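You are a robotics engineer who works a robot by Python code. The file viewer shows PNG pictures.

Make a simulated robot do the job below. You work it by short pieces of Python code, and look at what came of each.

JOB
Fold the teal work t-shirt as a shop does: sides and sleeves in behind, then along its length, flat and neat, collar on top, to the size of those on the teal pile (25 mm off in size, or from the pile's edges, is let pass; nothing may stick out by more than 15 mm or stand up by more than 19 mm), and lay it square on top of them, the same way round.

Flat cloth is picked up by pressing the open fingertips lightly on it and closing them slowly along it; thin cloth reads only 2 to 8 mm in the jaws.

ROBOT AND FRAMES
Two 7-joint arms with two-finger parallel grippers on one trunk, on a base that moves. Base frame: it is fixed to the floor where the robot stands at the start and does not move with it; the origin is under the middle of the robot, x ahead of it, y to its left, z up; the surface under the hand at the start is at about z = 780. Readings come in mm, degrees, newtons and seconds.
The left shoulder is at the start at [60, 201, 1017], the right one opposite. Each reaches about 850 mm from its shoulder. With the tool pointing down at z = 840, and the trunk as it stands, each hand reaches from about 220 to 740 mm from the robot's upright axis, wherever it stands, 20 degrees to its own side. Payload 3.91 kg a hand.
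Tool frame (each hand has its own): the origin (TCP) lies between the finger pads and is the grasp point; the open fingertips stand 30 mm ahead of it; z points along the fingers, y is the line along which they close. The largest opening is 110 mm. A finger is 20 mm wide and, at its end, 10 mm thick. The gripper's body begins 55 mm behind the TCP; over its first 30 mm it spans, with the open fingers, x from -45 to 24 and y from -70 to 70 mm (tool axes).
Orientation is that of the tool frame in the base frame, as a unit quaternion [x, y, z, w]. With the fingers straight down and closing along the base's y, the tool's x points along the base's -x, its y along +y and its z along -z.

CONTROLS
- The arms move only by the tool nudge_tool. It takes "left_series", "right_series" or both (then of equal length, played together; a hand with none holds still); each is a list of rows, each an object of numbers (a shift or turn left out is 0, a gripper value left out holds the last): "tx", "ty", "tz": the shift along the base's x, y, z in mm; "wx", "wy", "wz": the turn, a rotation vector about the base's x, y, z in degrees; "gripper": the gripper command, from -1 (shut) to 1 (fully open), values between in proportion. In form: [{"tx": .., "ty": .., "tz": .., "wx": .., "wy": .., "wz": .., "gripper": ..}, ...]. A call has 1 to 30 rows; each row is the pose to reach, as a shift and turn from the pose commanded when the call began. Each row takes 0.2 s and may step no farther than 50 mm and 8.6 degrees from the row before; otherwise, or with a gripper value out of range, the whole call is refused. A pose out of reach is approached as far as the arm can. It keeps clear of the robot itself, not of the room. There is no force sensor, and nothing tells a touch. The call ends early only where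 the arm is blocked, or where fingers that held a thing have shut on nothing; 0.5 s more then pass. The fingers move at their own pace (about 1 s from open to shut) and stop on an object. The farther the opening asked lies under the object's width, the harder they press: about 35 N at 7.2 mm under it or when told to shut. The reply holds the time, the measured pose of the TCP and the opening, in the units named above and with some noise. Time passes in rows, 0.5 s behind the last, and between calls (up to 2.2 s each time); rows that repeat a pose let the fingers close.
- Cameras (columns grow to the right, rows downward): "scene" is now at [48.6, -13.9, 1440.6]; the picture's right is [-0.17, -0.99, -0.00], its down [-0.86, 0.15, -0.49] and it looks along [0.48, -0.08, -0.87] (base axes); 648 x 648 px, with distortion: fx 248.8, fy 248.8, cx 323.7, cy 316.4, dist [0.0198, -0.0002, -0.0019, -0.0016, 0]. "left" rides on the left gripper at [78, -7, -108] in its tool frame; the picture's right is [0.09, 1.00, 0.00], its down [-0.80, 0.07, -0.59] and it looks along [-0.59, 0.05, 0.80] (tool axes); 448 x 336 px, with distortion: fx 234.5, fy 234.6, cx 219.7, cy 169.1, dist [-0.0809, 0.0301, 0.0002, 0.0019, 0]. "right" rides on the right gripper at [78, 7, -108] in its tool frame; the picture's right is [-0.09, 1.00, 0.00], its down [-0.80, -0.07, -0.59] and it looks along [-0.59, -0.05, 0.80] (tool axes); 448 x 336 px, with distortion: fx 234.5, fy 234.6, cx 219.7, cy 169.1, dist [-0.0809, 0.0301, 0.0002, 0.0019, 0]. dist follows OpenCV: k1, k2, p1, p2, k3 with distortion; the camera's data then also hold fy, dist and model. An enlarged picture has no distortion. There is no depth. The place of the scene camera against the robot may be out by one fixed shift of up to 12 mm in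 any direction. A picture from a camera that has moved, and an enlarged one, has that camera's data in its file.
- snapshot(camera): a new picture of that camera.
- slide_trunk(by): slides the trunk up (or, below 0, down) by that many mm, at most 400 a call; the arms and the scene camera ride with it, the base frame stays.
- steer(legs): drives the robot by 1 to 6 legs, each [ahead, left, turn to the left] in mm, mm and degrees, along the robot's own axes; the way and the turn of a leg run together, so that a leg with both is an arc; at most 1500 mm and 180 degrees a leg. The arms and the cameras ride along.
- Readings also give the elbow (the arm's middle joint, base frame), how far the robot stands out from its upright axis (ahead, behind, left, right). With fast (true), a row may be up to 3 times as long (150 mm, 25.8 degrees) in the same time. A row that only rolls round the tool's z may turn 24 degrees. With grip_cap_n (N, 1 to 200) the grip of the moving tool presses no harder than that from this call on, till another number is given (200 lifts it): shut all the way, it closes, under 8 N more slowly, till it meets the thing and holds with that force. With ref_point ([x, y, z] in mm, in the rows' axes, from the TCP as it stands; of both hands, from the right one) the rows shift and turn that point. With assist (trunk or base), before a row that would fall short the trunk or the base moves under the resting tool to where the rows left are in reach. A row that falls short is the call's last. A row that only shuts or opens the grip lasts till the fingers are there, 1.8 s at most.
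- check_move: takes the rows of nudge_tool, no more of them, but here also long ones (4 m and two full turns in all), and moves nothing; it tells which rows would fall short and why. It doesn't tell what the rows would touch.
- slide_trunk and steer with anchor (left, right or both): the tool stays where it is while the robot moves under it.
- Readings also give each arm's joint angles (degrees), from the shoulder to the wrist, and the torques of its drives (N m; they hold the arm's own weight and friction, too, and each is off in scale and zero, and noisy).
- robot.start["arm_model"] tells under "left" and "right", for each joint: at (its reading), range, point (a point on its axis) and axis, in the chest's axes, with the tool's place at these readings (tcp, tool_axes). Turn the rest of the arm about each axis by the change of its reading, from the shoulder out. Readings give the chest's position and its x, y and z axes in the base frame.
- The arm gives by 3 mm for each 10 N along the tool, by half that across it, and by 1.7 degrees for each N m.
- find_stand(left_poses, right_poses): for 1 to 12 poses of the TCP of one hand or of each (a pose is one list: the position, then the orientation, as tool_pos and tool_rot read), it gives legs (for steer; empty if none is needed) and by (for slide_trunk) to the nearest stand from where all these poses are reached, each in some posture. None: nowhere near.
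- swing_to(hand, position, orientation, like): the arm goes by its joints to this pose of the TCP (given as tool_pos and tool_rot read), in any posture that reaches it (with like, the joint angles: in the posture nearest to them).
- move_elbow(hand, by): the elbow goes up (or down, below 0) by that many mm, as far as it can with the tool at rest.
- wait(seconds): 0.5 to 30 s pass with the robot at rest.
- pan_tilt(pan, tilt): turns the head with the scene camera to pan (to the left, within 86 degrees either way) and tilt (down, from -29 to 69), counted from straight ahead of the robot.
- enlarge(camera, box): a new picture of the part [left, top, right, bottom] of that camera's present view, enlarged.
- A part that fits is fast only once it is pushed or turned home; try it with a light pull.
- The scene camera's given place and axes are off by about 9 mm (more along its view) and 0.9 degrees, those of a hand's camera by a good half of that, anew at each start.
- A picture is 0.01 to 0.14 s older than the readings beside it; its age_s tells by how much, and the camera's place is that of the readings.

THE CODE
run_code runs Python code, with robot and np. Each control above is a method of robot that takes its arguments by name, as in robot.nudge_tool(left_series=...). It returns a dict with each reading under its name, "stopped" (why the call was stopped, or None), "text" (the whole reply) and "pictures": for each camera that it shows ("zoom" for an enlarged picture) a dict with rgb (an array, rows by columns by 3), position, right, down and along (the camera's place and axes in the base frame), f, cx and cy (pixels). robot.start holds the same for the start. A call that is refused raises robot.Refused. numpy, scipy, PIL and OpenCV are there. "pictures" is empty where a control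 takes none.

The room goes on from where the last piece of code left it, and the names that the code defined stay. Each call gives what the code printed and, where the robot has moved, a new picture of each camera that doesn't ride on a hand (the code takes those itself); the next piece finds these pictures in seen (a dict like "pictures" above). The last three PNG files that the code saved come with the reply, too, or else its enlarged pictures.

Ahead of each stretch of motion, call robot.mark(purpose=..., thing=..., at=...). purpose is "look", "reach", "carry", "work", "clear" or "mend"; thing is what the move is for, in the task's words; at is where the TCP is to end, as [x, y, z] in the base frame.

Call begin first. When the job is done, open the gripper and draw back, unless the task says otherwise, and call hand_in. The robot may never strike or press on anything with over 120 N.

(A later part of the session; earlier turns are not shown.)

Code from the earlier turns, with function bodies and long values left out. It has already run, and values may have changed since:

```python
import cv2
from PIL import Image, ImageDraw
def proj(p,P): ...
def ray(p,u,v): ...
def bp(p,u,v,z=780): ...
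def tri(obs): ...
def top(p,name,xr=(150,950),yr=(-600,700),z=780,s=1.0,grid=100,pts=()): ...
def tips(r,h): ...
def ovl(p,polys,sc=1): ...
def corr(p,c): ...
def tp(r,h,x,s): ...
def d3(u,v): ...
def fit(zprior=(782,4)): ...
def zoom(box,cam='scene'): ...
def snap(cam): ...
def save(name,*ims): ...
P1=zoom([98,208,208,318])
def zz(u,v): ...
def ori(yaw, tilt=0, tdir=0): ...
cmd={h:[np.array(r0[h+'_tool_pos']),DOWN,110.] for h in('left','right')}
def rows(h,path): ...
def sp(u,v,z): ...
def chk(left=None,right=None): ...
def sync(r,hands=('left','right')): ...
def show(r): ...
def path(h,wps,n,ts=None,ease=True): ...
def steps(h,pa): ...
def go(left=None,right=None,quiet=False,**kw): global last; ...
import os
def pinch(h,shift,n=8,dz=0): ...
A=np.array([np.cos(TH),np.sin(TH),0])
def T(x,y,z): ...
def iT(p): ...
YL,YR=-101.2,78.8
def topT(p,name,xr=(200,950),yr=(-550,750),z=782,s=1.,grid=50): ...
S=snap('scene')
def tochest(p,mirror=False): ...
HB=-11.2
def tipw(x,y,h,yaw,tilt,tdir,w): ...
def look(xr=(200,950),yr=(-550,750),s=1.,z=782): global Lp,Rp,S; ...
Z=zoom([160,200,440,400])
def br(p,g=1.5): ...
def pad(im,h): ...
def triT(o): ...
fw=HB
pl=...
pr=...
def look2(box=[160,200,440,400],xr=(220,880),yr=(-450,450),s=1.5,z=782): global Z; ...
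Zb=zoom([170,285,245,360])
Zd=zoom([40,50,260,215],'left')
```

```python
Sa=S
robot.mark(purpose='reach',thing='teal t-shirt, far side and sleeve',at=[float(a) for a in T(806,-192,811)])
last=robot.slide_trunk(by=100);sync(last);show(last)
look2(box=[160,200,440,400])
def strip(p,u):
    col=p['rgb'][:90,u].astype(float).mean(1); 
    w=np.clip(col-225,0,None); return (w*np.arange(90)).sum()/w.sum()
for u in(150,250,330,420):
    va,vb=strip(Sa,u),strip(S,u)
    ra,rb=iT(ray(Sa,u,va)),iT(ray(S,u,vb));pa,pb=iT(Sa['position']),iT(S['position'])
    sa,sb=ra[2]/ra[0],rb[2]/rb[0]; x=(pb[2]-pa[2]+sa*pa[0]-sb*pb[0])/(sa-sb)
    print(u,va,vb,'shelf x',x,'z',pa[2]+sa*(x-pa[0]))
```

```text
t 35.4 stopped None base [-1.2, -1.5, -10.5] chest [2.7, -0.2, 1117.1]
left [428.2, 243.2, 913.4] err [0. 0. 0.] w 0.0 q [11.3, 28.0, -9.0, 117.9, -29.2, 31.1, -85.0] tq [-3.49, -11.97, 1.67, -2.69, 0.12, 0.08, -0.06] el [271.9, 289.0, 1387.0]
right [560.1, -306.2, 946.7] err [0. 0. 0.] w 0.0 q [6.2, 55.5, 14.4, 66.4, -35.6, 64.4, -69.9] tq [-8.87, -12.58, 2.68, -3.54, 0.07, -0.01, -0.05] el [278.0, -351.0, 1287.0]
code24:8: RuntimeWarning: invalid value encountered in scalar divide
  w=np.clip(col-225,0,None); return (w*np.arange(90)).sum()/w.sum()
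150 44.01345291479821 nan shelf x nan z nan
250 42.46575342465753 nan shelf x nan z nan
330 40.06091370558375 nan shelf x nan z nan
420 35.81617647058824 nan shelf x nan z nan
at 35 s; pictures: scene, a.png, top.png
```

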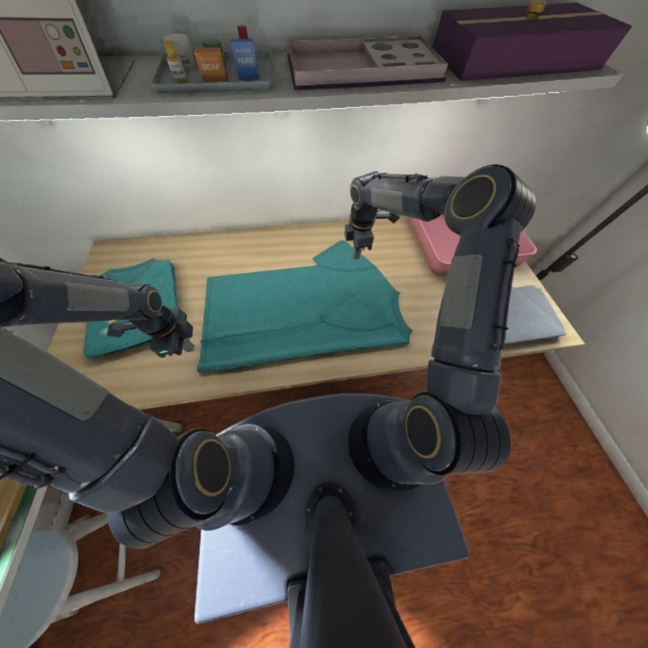

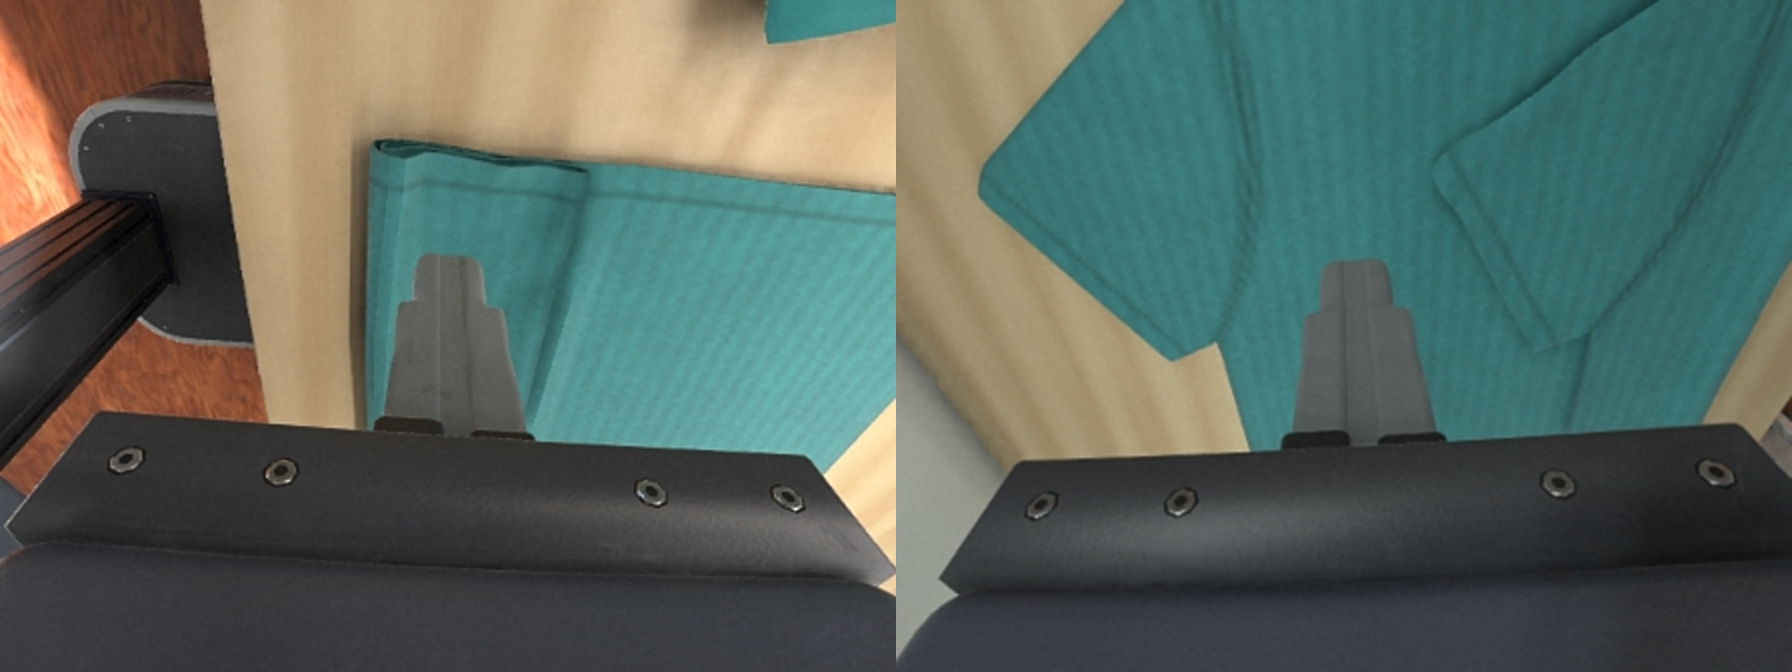

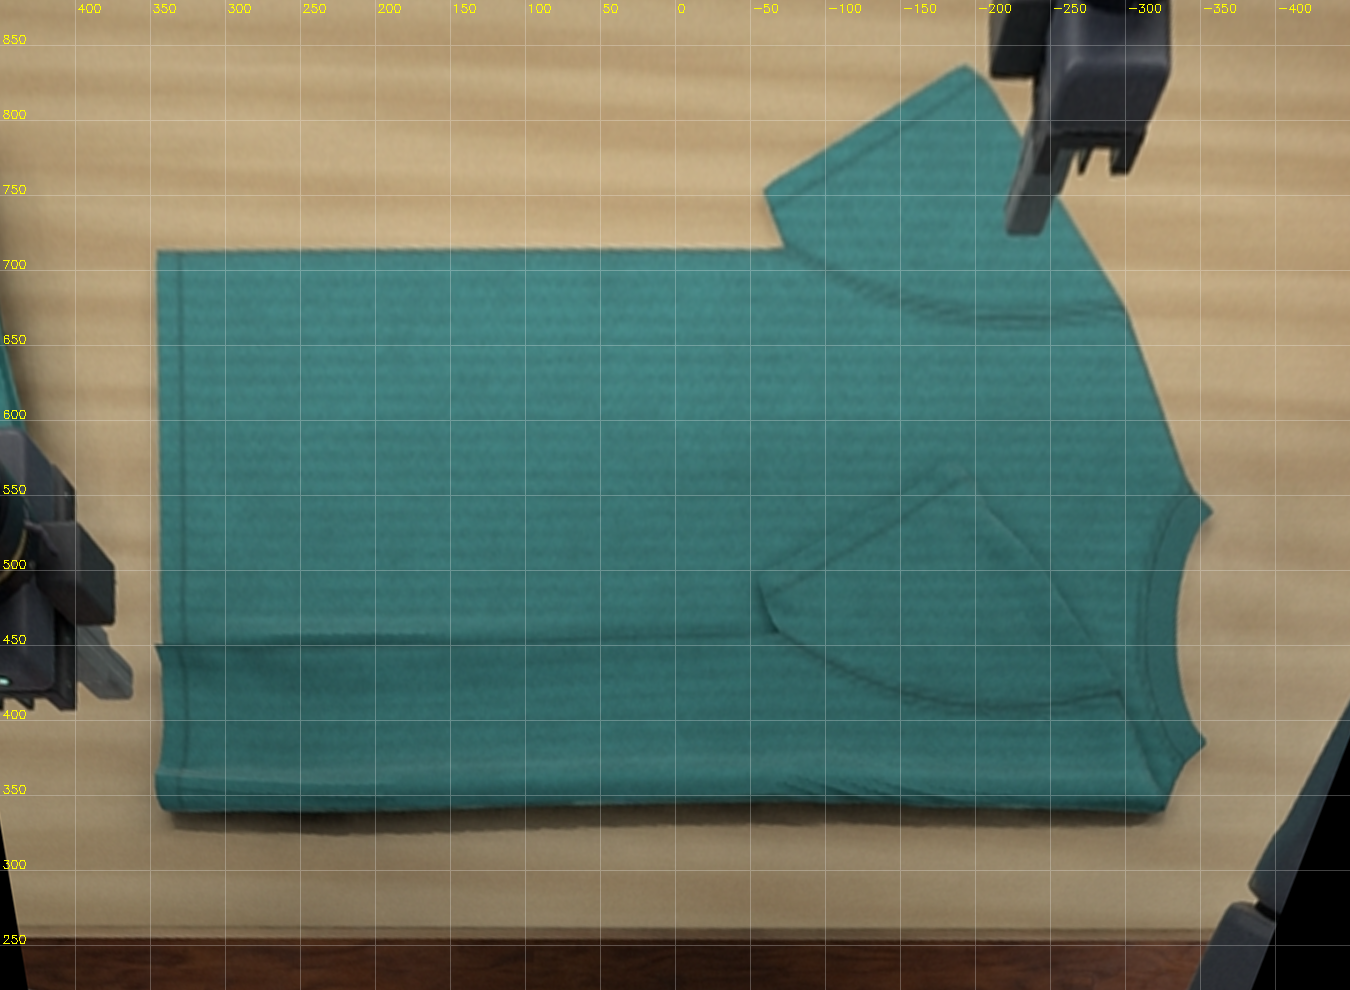

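```python
for u in(150,250,330,420):
    va=strip(Sa,u); vb=95+int(np.argmax(S['rgb'][95:125,u].astype(float).mean(1)))
    ra,rb=iT(ray(Sa,u,va)),iT(ray(S,u,vb));pa,pb=iT(Sa['position']),iT(S['position'])
    sa,sb=ra[2]/ra[0],rb[2]/rb[0]; x=(pb[2]-pa[2]+sa*pa[0]-sb*pb[0])/(sa-sb)
    print(u,va,vb,'shelf x',x,'z',pa[2]+sa*(x-pa[0]))
P3=zoom([72,250,190,368]); save('a.png',P1,P3)
```

```text
150 44.01345291479821 123 shelf x 657.5680657450528 z 1290.869916541164
250 42.46575342465753 113 shelf x 716.1496112763044 z 1276.4050673097202
330 40.06091370558375 109 shelf x 713.1309713952553 z 1276.377969981342
420 35.81617647058824 121 shelf x 546.4567595060222 z 1315.18113408672
at 35 s; pictures: a.png
```

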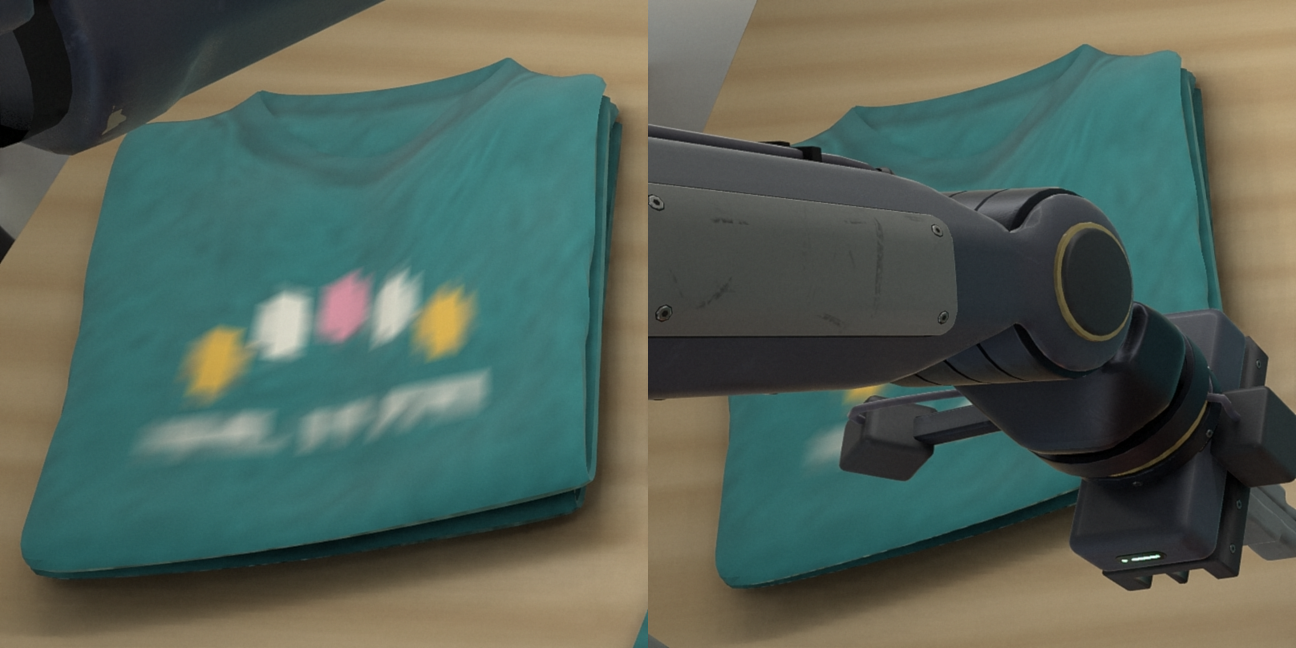

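```python
print('pile collar tips',tri([(P1,513,59),(P3,1086-648,44)]),tri([(P1,262,92),(P3,857-648,106)]),tri([(P1,27,567),(P3,725-648,583)]))
last=robot.steer(legs=[[135,0,0]]);sync(last);show(last)
gL=tipw(688,324,0,YL,0,fw,38);gR=tipw(806,-194,0,YR,0,fw,38)
pl=path('left',[tipw(670,324,70,YL,0,fw,38),tipw(688,324,24,YL,0,fw,38)],9)
pr=path('right',[tipw(798,-194,70,YR,0,fw,38),tipw(806,-194,24,YR,0,fw,38)],9)
chk(pl+[gL],pr+[gR])
chk(pl+[gL,tipw(609,324,70,YL,10,fw,0),tipw(545,324,15,YL,35,fw,0),tipw(490,324,15,YL,0,fw,0)],pr+[gR,tipw(740,-194,135,YR,0,fw,0),tipw(609,-194,185,YR,10,fw,0),tipw(430,-194,18,YR,20,fw,0),tipw(375,-194,12,YR,0,fw,0)])
```

```text
pile collar tips (array([927.75, 385.13, 785.03]), [array([-0.4,  0.2]), array([ 0.3, -0. ])]) (array([910.49, 531.32, 792.9 ]), [array([ 1.6, -0.5]), array([-1.5,  0.9])]) (array([554.08, 573.13, 802.13]), [array([ 2. , -1.4]), array([-1.7,  1.8])])
t 37.1 stopped None base [130.6, -22.7, -10.4] chest [136.3, -24.7, 1117.2]
left [562.0, 218.5, 913.6] err [0. 0. 0.] w 0.0 q [11.3, 28.0, -9.0, 117.9, -29.2, 31.2, -85.0] tq [-3.2, -12.3, 1.39, -2.75, 0.02, -0.01, -0.02] el [405.0, 264.0, 1387.0]
right [693.6, -330.7, 946.5] err [0. 0. 0.] w 0.0 q [6.2, 55.6, 14.4, 66.3, -35.6, 64.5, -69.9] tq [-9.82, -12.77, 2.54, -3.53, -0.01, -0.02, 0.04] el [412.0, -376.0, 1287.0]
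every row is in reach
Traceback (most recent call last):
  File "code26", line 8, in <module>
    chk(pl+[gL,tipw(609,324,70,YL,10,fw,0),tipw(545,324,15,YL,35,fw,0),tipw(490,324,15,YL,0,fw,0)],pr+[gR,tipw(740,-194,135,YR,0,fw,0),tipw(609,-194,185,YR,10,fw,0),tipw(430,-194,18,YR,20,fw,0),tipw(375,-194,12,YR,0,fw,0)])
    ~~~^^^^^^^^^^^^^^^^^^^^^^^^^^^^^^^^^^^^^^^^^^^^^^^^^^^^^^^^^^^^^^^^^^^^^^^^^^^^^^^^^^^^^^^^^^^^^^^^^^^^^^^^^^^^^^^^^^^^^^^^^^^^^^^^^^^^^^^^^^^^^^^^^^^^^^^^^^^^^^^^^^^^^^^^^^^^^^^^^^^^^^^^^^^^^^^^^^^^^^^^^^^^^^^^^^^^^^^^
  File "code8", line 28, in chk
    print(robot.check_move(**k)['text'])
          ~~~~~~~~~~~~~~~~^^^^^
Refused: give rows for one hand, or as many for the one as for the other
at 37 s; pictures: scene
```

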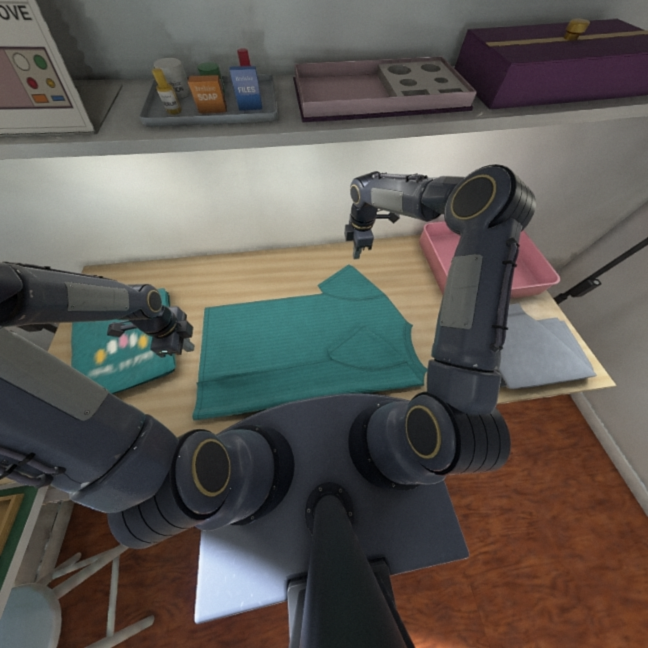

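```python
chk([gL,tipw(665,324,50,YL,0,fw,0),tipw(609,324,70,YL,10,fw,0),tipw(545,324,15,YL,35,fw,0),tipw(490,324,15,YL,0,fw,0)],[gR,tipw(740,-194,135,YR,0,fw,0),tipw(609,-194,185,YR,10,fw,0),tipw(430,-194,18,YR,20,fw,0),tipw(375,-194,12,YR,0,fw,0)])
go(pl,pr)
look2(box=[170,240,450,430])
topT(Lp,'t1.png',(600,780),(240,440),782,3,20);topT(Rp,'t2.png',(720,900),(-300,-100),782,3,20)
save('b.png',*[np.array(Image.open(n)) for n in('t1.png','t2.png')]);os.remove('t1.png');os.remove('t2.png')
```

```text
right hand would fall short: row 5 (row 5: the arm would meet the robot's body; short by 24.0 mm and 11.0 degrees; the last pose is in reach with the trunk moved by -100.0 mm; with assist the robot looks for a place from which the rows are in reach)
t 39.8 stopped None base [130.6, -22.7, -10.4] chest [136.6, -24.7, 1117.2]
left [737.3, 184.2, 836.1] err [-0.53  0.    0.1 ] w 38.4 q [12.9, 57.1, -3.3, 76.4, -24.4, 43.6, -88.0] tq [-5.72, -18.63, 1.79, -3.98, 0.04, -0.03, -0.01] el [523.0, 233.0, 1268.0]
right [753.0, -346.8, 836.3] err [0.03 0.06 0.3 ] w 38.1 q [7.1, 77.4, 12.9, 40.7, -36.1, 65.5, -77.5] tq [-10.98, -14.04, 1.77, -3.72, 0.0, -0.01, 0.01] el [466.0, -355.0, 1173.0]
at 40 s; pictures: scene, a.png, top.png, b.png
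```

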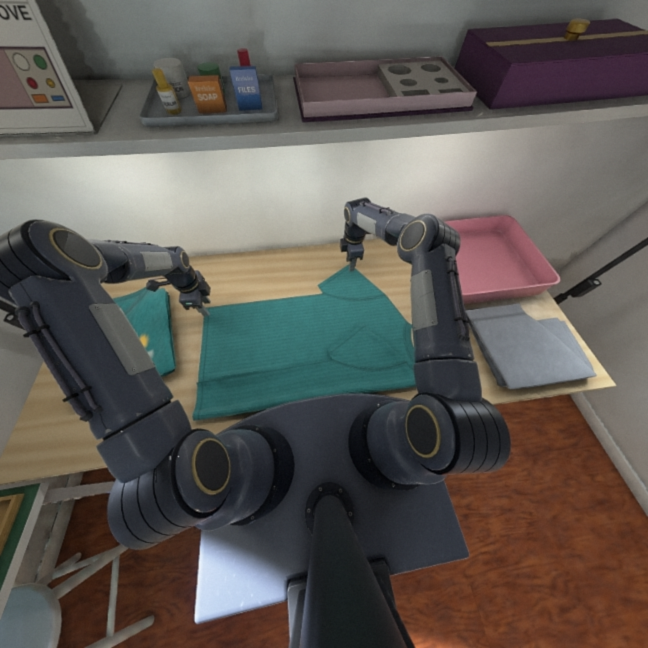

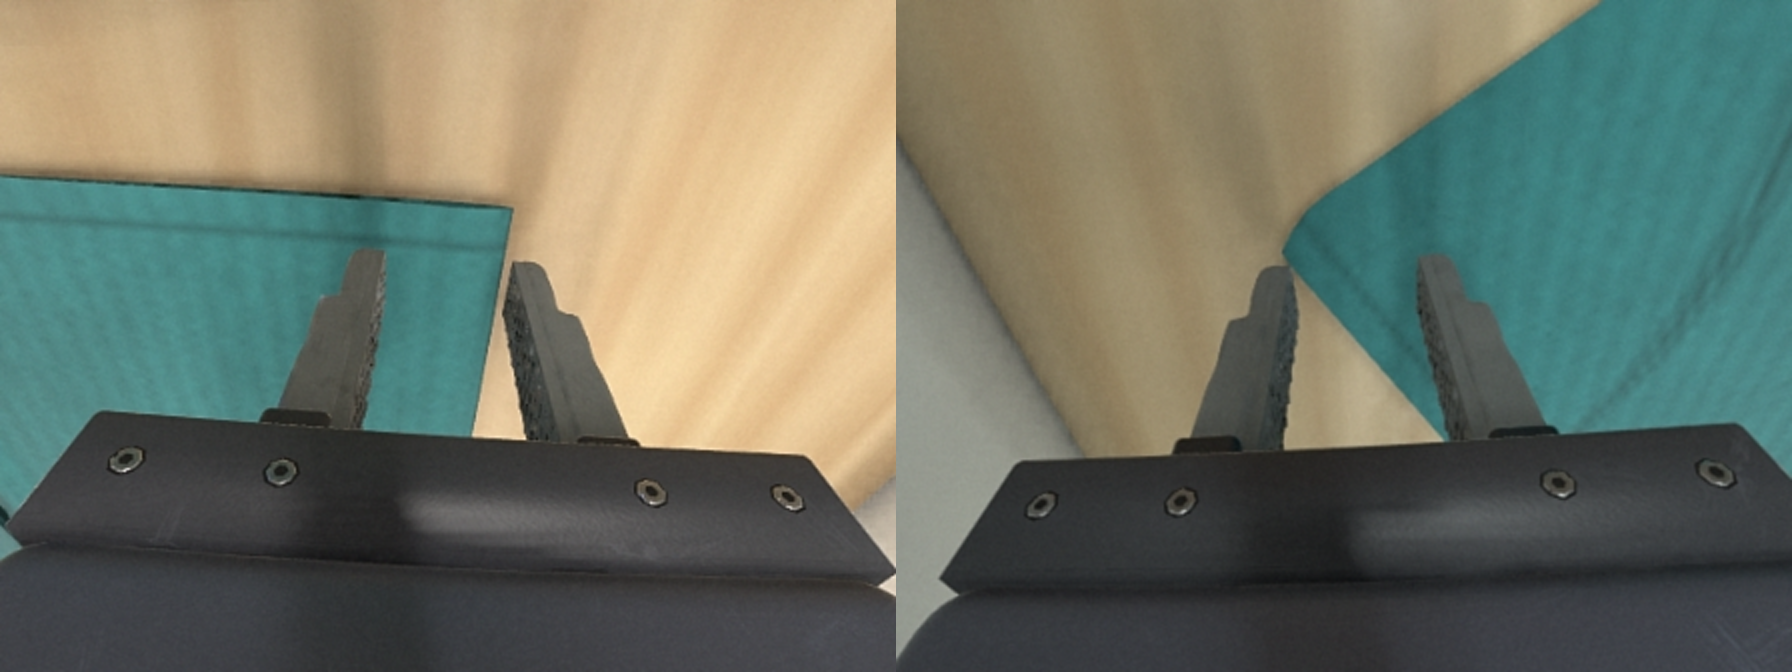

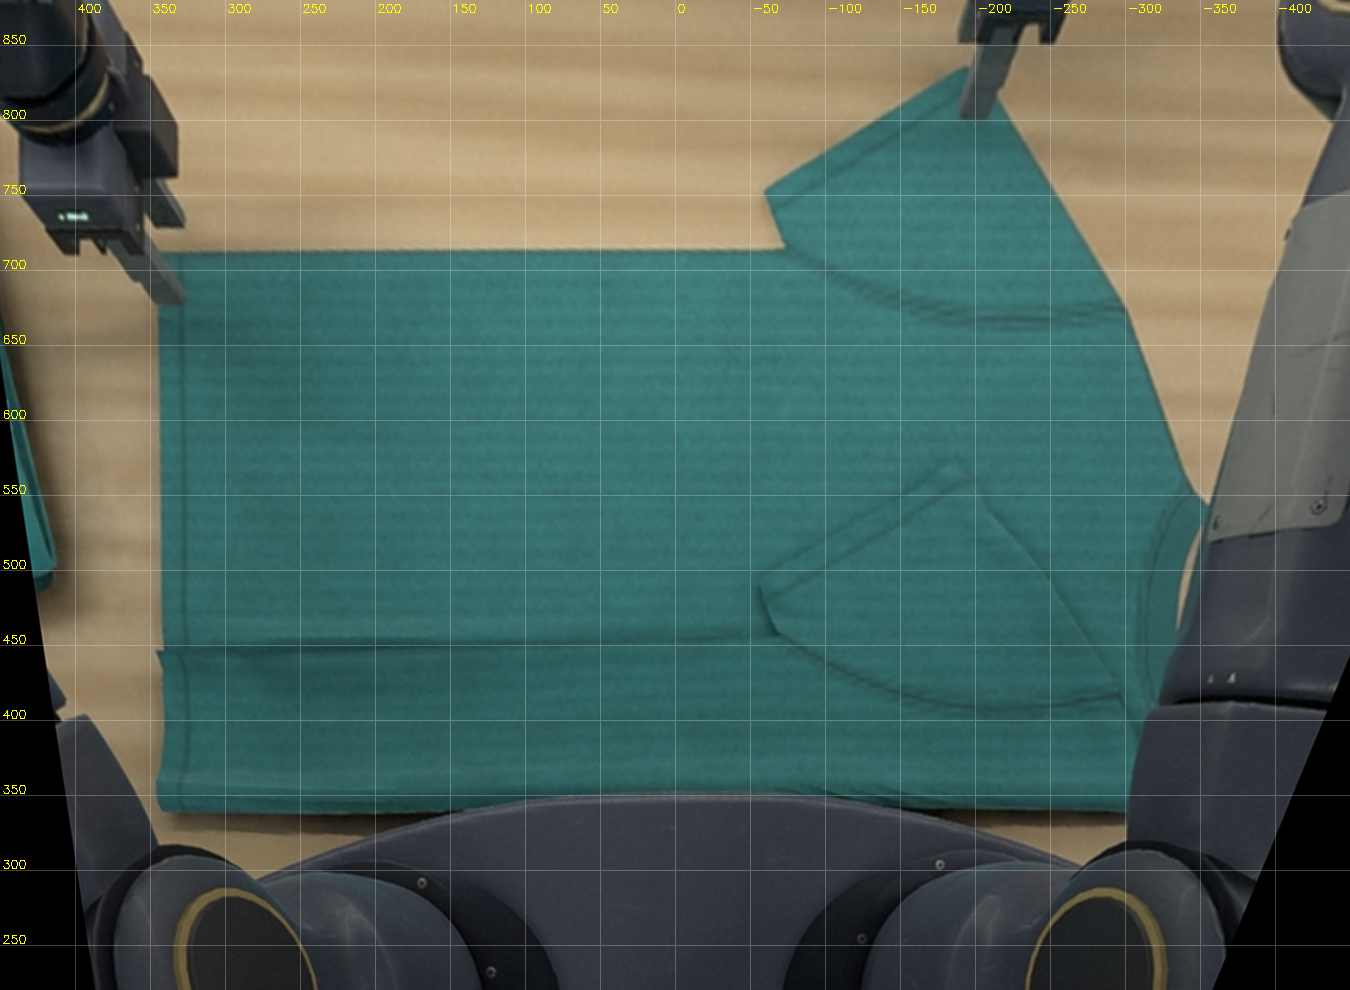

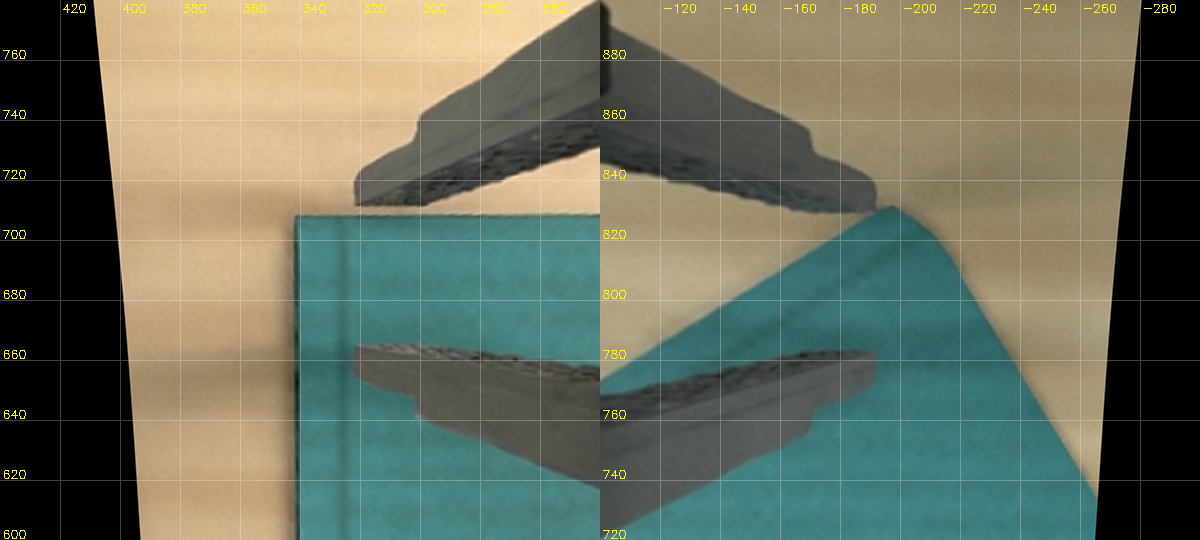

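```python
go(path('left',[tipw(685,323,-1.7,YL,0,fw,36)],4),path('right',[tipw(802,-196,-1.7,YR,0,fw,36)],4))
go(pinch('left',-A*14,7),pinch('right',-A*14,7))
look()
```

```text
t 41.3 stopped None base [130.6, -22.7, -10.4] chest [135.9, -24.7, 1117.3]
left [734.6, 183.8, 812.6] err [-0.09  0.    2.3 ] w 35.3 q [13.6, 60.0, -3.6, 75.8, -24.8, 41.4, -87.7] tq [-4.63, -15.92, 1.0, -3.28, -0.07, 0.04, -0.05] el [530.0, 232.0, 1253.0]
right [748.7, -347.2, 812.4] err [0.04 0.84 2.1 ] w 35.3 q [7.9, 79.4, 12.4, 40.8, -36.3, 63.0, -77.5] tq [-9.02, -12.46, 1.32, -3.22, -0.18, 0.03, -0.01] el [468.0, -356.0, 1160.0]
t 43.1 stopped None base [130.7, -22.7, -10.4] chest [136.2, -24.8, 1117.3]
left [722.5, 186.0, 812.6] err [ 1.54 -0.52  2.3 ] w 3.9 q [13.5, 58.6, -4.2, 79.2, -25.4, 39.3, -87.1] tq [-2.85, -15.1, 0.48, -1.75, -0.15, 0.33, -0.05] el [527.0, 234.0, 1260.0]
right [735.3, -344.8, 812.6] err [0.38 0.52 2.3 ] w 2.1 q [8.3, 76.3, 11.6, 47.7, -36.9, 59.4, -75.1] tq [-8.81, -12.09, 1.5, -2.73, -0.01, 0.23, -0.02] el [463.0, -363.0, 1176.0]
at 43 s; pictures: scene, a.png, top.png
```

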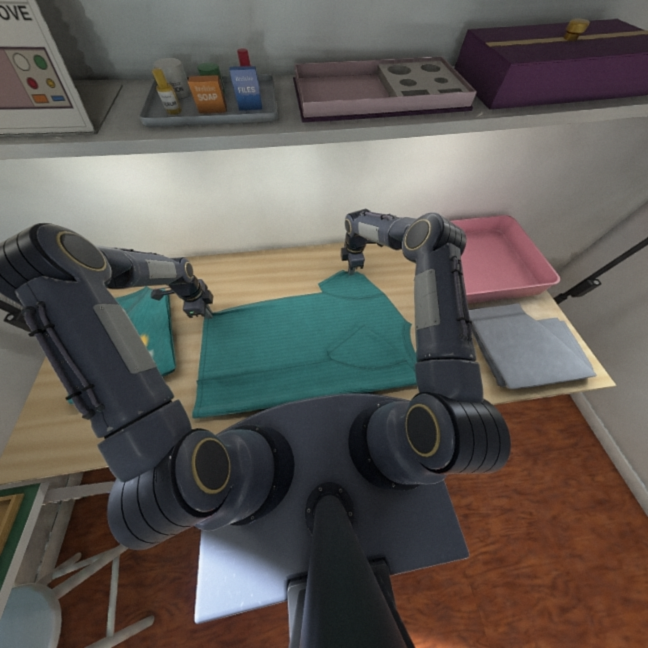

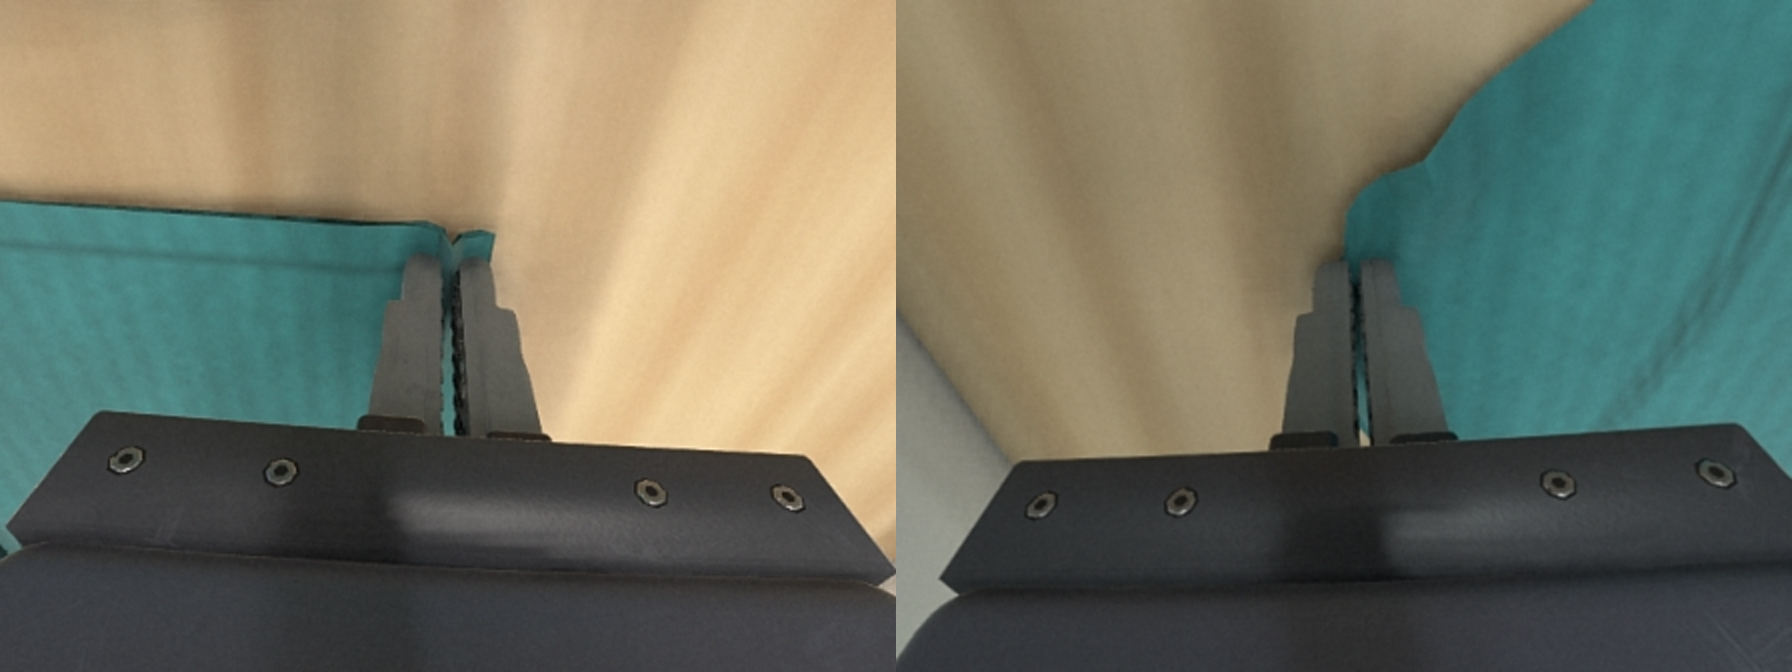

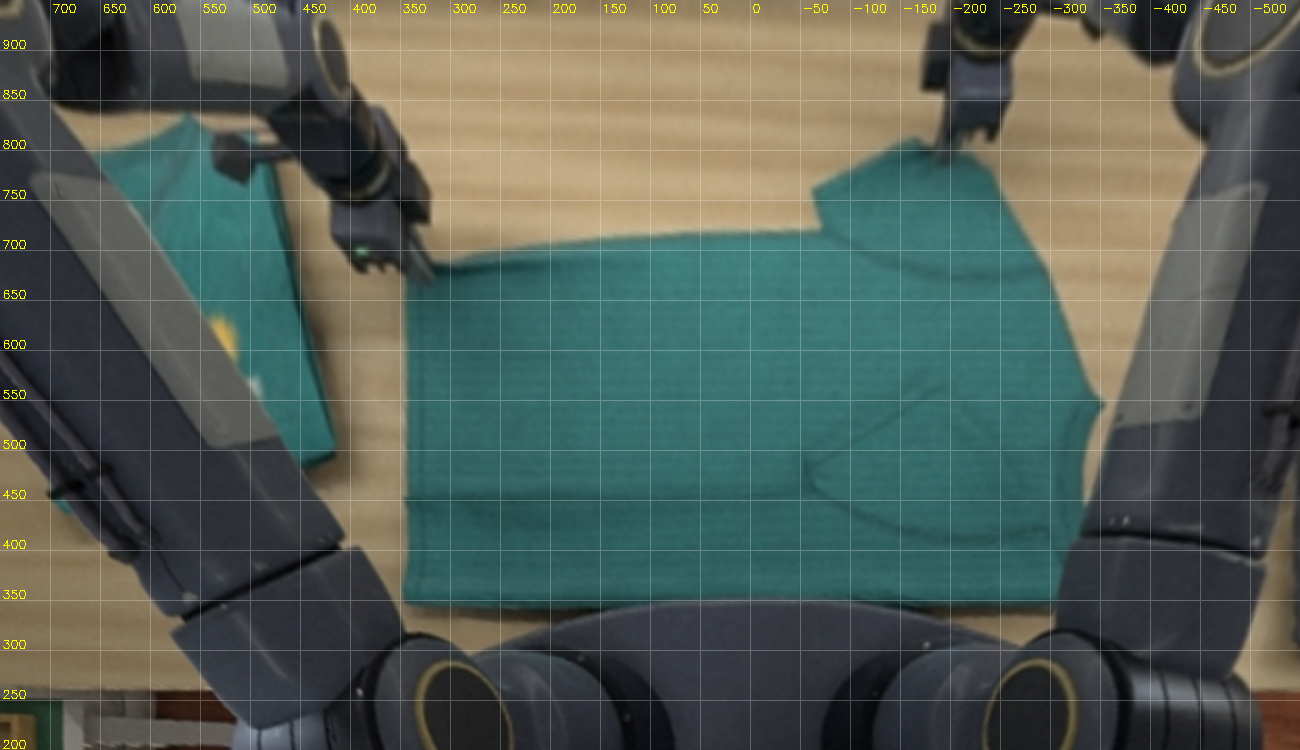

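```python
robot.mark(purpose='work',thing='teal t-shirt, far side and sleeve',at=[float(a) for a in T(436,-196,828)])
pl=path('left',[tipw(655,323,40,YL,2,fw,0),tipw(612,323,60,YL,10,fw,0),tipw(570,323,44,YL,20,fw,0),tipw(550,323,14,YL,25,fw,0)],22,ts=[.25,.5,.76,1])
pr=path('right',[tipw(732,-196,112,YR,2,fw,0),tipw(612,-196,162,YR,10,fw,0),tipw(496,-196,116,YR,16,fw,0),tipw(446,-196,18,YR,20,fw,0)],22,ts=[.25,.5,.76,1])
print([round(np.linalg.norm(a[0]-b[0])) for a,b in zip(pl,pr)],steps('right',pr));chk(pl,pr)
go(pl,pr)
look2(box=[170,240,450,430])
```

```text
[532, 531, 531, 530, 530, 530, 529, 529, 529, 529, 529, 529, 529, 529, 529, 529, 529, 529, 529, 529, 529, 529] (np.float64(31.33633336678467), np.float64(1.743050338091664))
every row is in reach
t 48.1 stopped None base [130.6, -22.7, -10.4] chest [135.2, -24.7, 1117.2]
left [589.4, 212.8, 823.2] err [-0.43  0.32  0.01] w 3.6 q [5.6, 47.9, -27.8, 124.7, -31.1, -23.6, -82.6] tq [-4.16, -12.86, 0.0, -0.84, 0.1, -0.39, 0.04] el [491.9, 217.0, 1322.0]
right [388.8, -275.8, 830.0] err [-0.57  1.1   1.81] w 2.0 q [17.6, 52.7, 6.9, 146.3, -153.9, 47.7, 50.1] tq [-6.03, -7.53, 1.28, 1.49, -0.1, 0.17, -0.05] el [382.0, -424.0, 1282.0]
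at 48 s; pictures: scene, a.png, top.png
```

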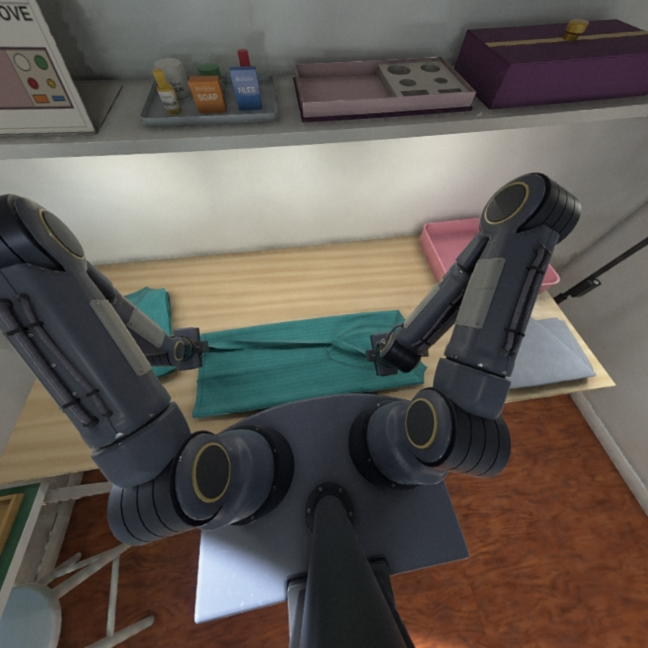

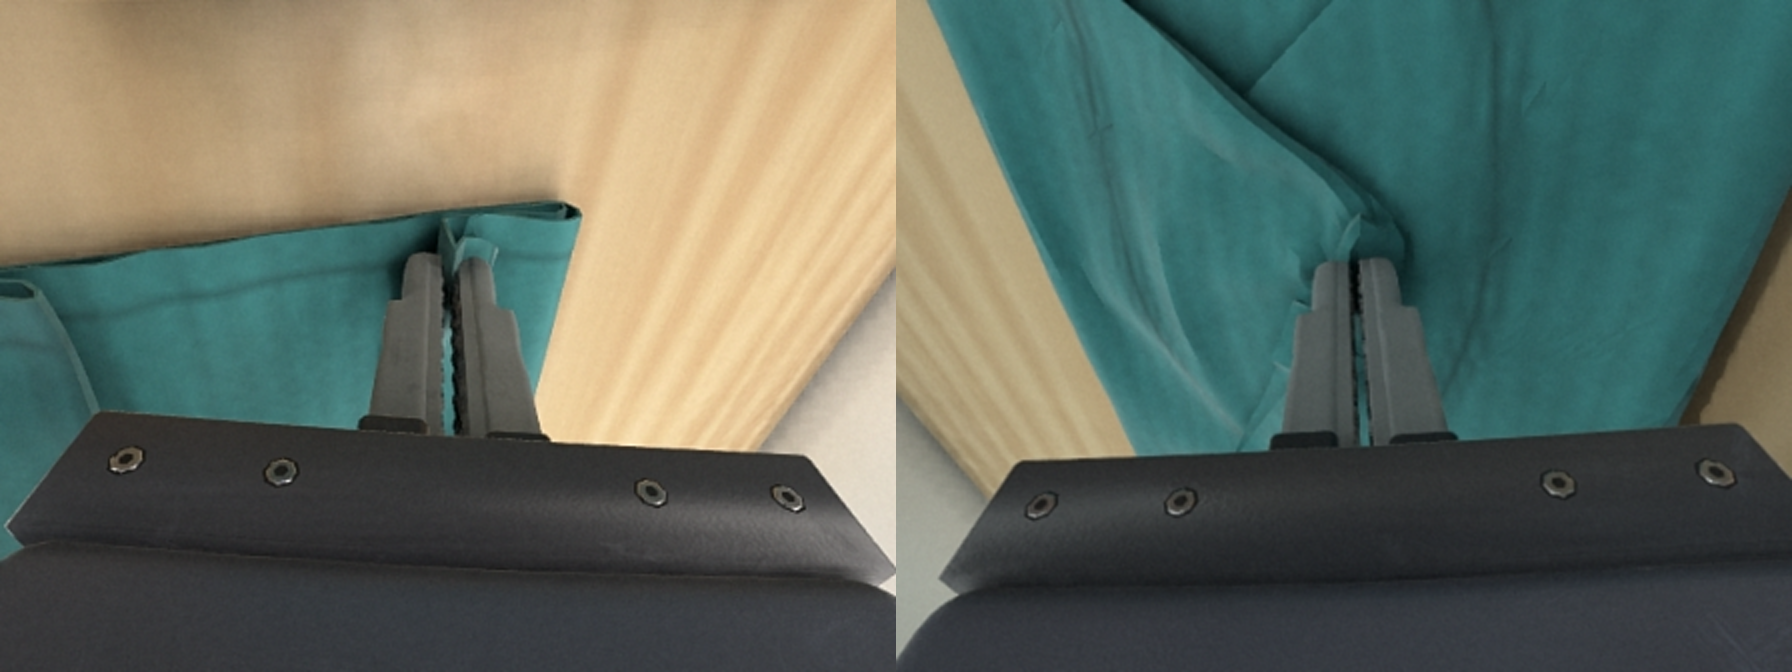

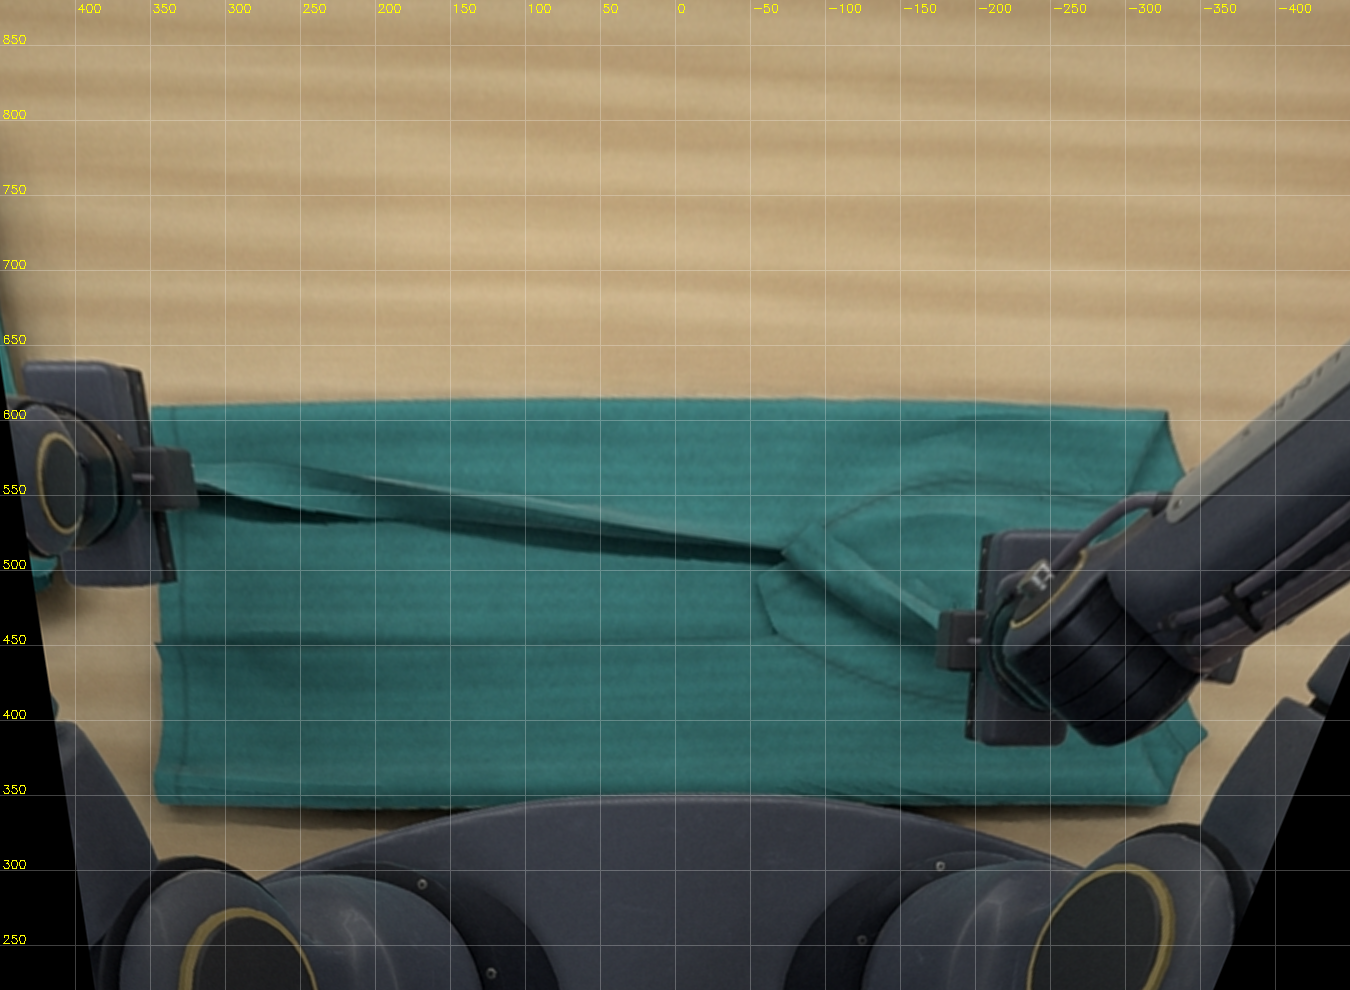

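```python
print('far fold hem',iT(bp(Lp,581/2,213/2,787)),'far fold R',iT(bp(Rp,(1020-896)/2,215/2,789)),'near fold R',iT(bp(Rp,(1755-896)/2,265/2,790)))
for n,uv,z in[('side table',(42,486),750),('side table',(0,600),750),('leg foot',(115,487),0),('stool foot',(130,545),0),('stool foot',(152,620),0),('stool seat',(58,610),450)]: print(n,iT(bp(S,*uv,z)).round(0))
before={h:cmd[h][0].copy() for h in cmd}
last=robot.steer(legs=[[-95,190,0]],anchor='both');show(last);sync(last);print(last['text'][-300:])
look2(box=[230,220,510,410])
```

```text
far fold hem [605.27 338.4  787.  ] far fold R [ 608.39 -208.08  789.  ] near fold R [ 340.37 -208.63  790.  ]
side table [244. 710. 750.]
side table [ 45. 709. 750.]
leg foot [ 232. 1042.    0.]
stool foot [ -7. 915.   0.]
stool foot [-260.  768.    0.]
stool seat [-61. 811. 450.]
t 53.0 stopped None base [70.2, 177.9, -10.1] chest [74.6, 177.3, 1117.1]
left [588.0, 213.2, 823.5] err [-1.83  0.72  0.31] w 3.6 q [-29.3, 63.7, -29.1, 109.5, -3.0, -9.4, -72.5] tq [-4.83, -14.63, -1.2, -1.93, 0.09, -0.47, 0.04] el [412.0, 234.0, 1309.0]
right [389.4, -276.2, 829.2] err [0.03 0.7  1.01] w 2.0 q [37.4, 38.8, -1.8, 118.2, -165.0, 5.6, 33.5] tq [-4.72, -9.71, 1.49, -0.93, -0.08, 0.22, 0.0] el [225.0, -267.0, 1321.0]
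-267.0, 1321.0]
trunk travel left (down, up): [-561.0, 29.0]
robot x, y, heading: [70.2, 177.9, -10.1]
stands out: [530.0, 290.0, 300.0, 500.0]
chest position: [74.6, 177.3, 1117.1]
chest axes: [[0.9845, -0.1752, -0.002], [0.1752, 0.9845, 0.0011], [0.0018, -0.0014, 1.0]]
head pan, tilt: [-9.7, 60.8]
at 53 s; pictures: scene, a.png, top.png
```

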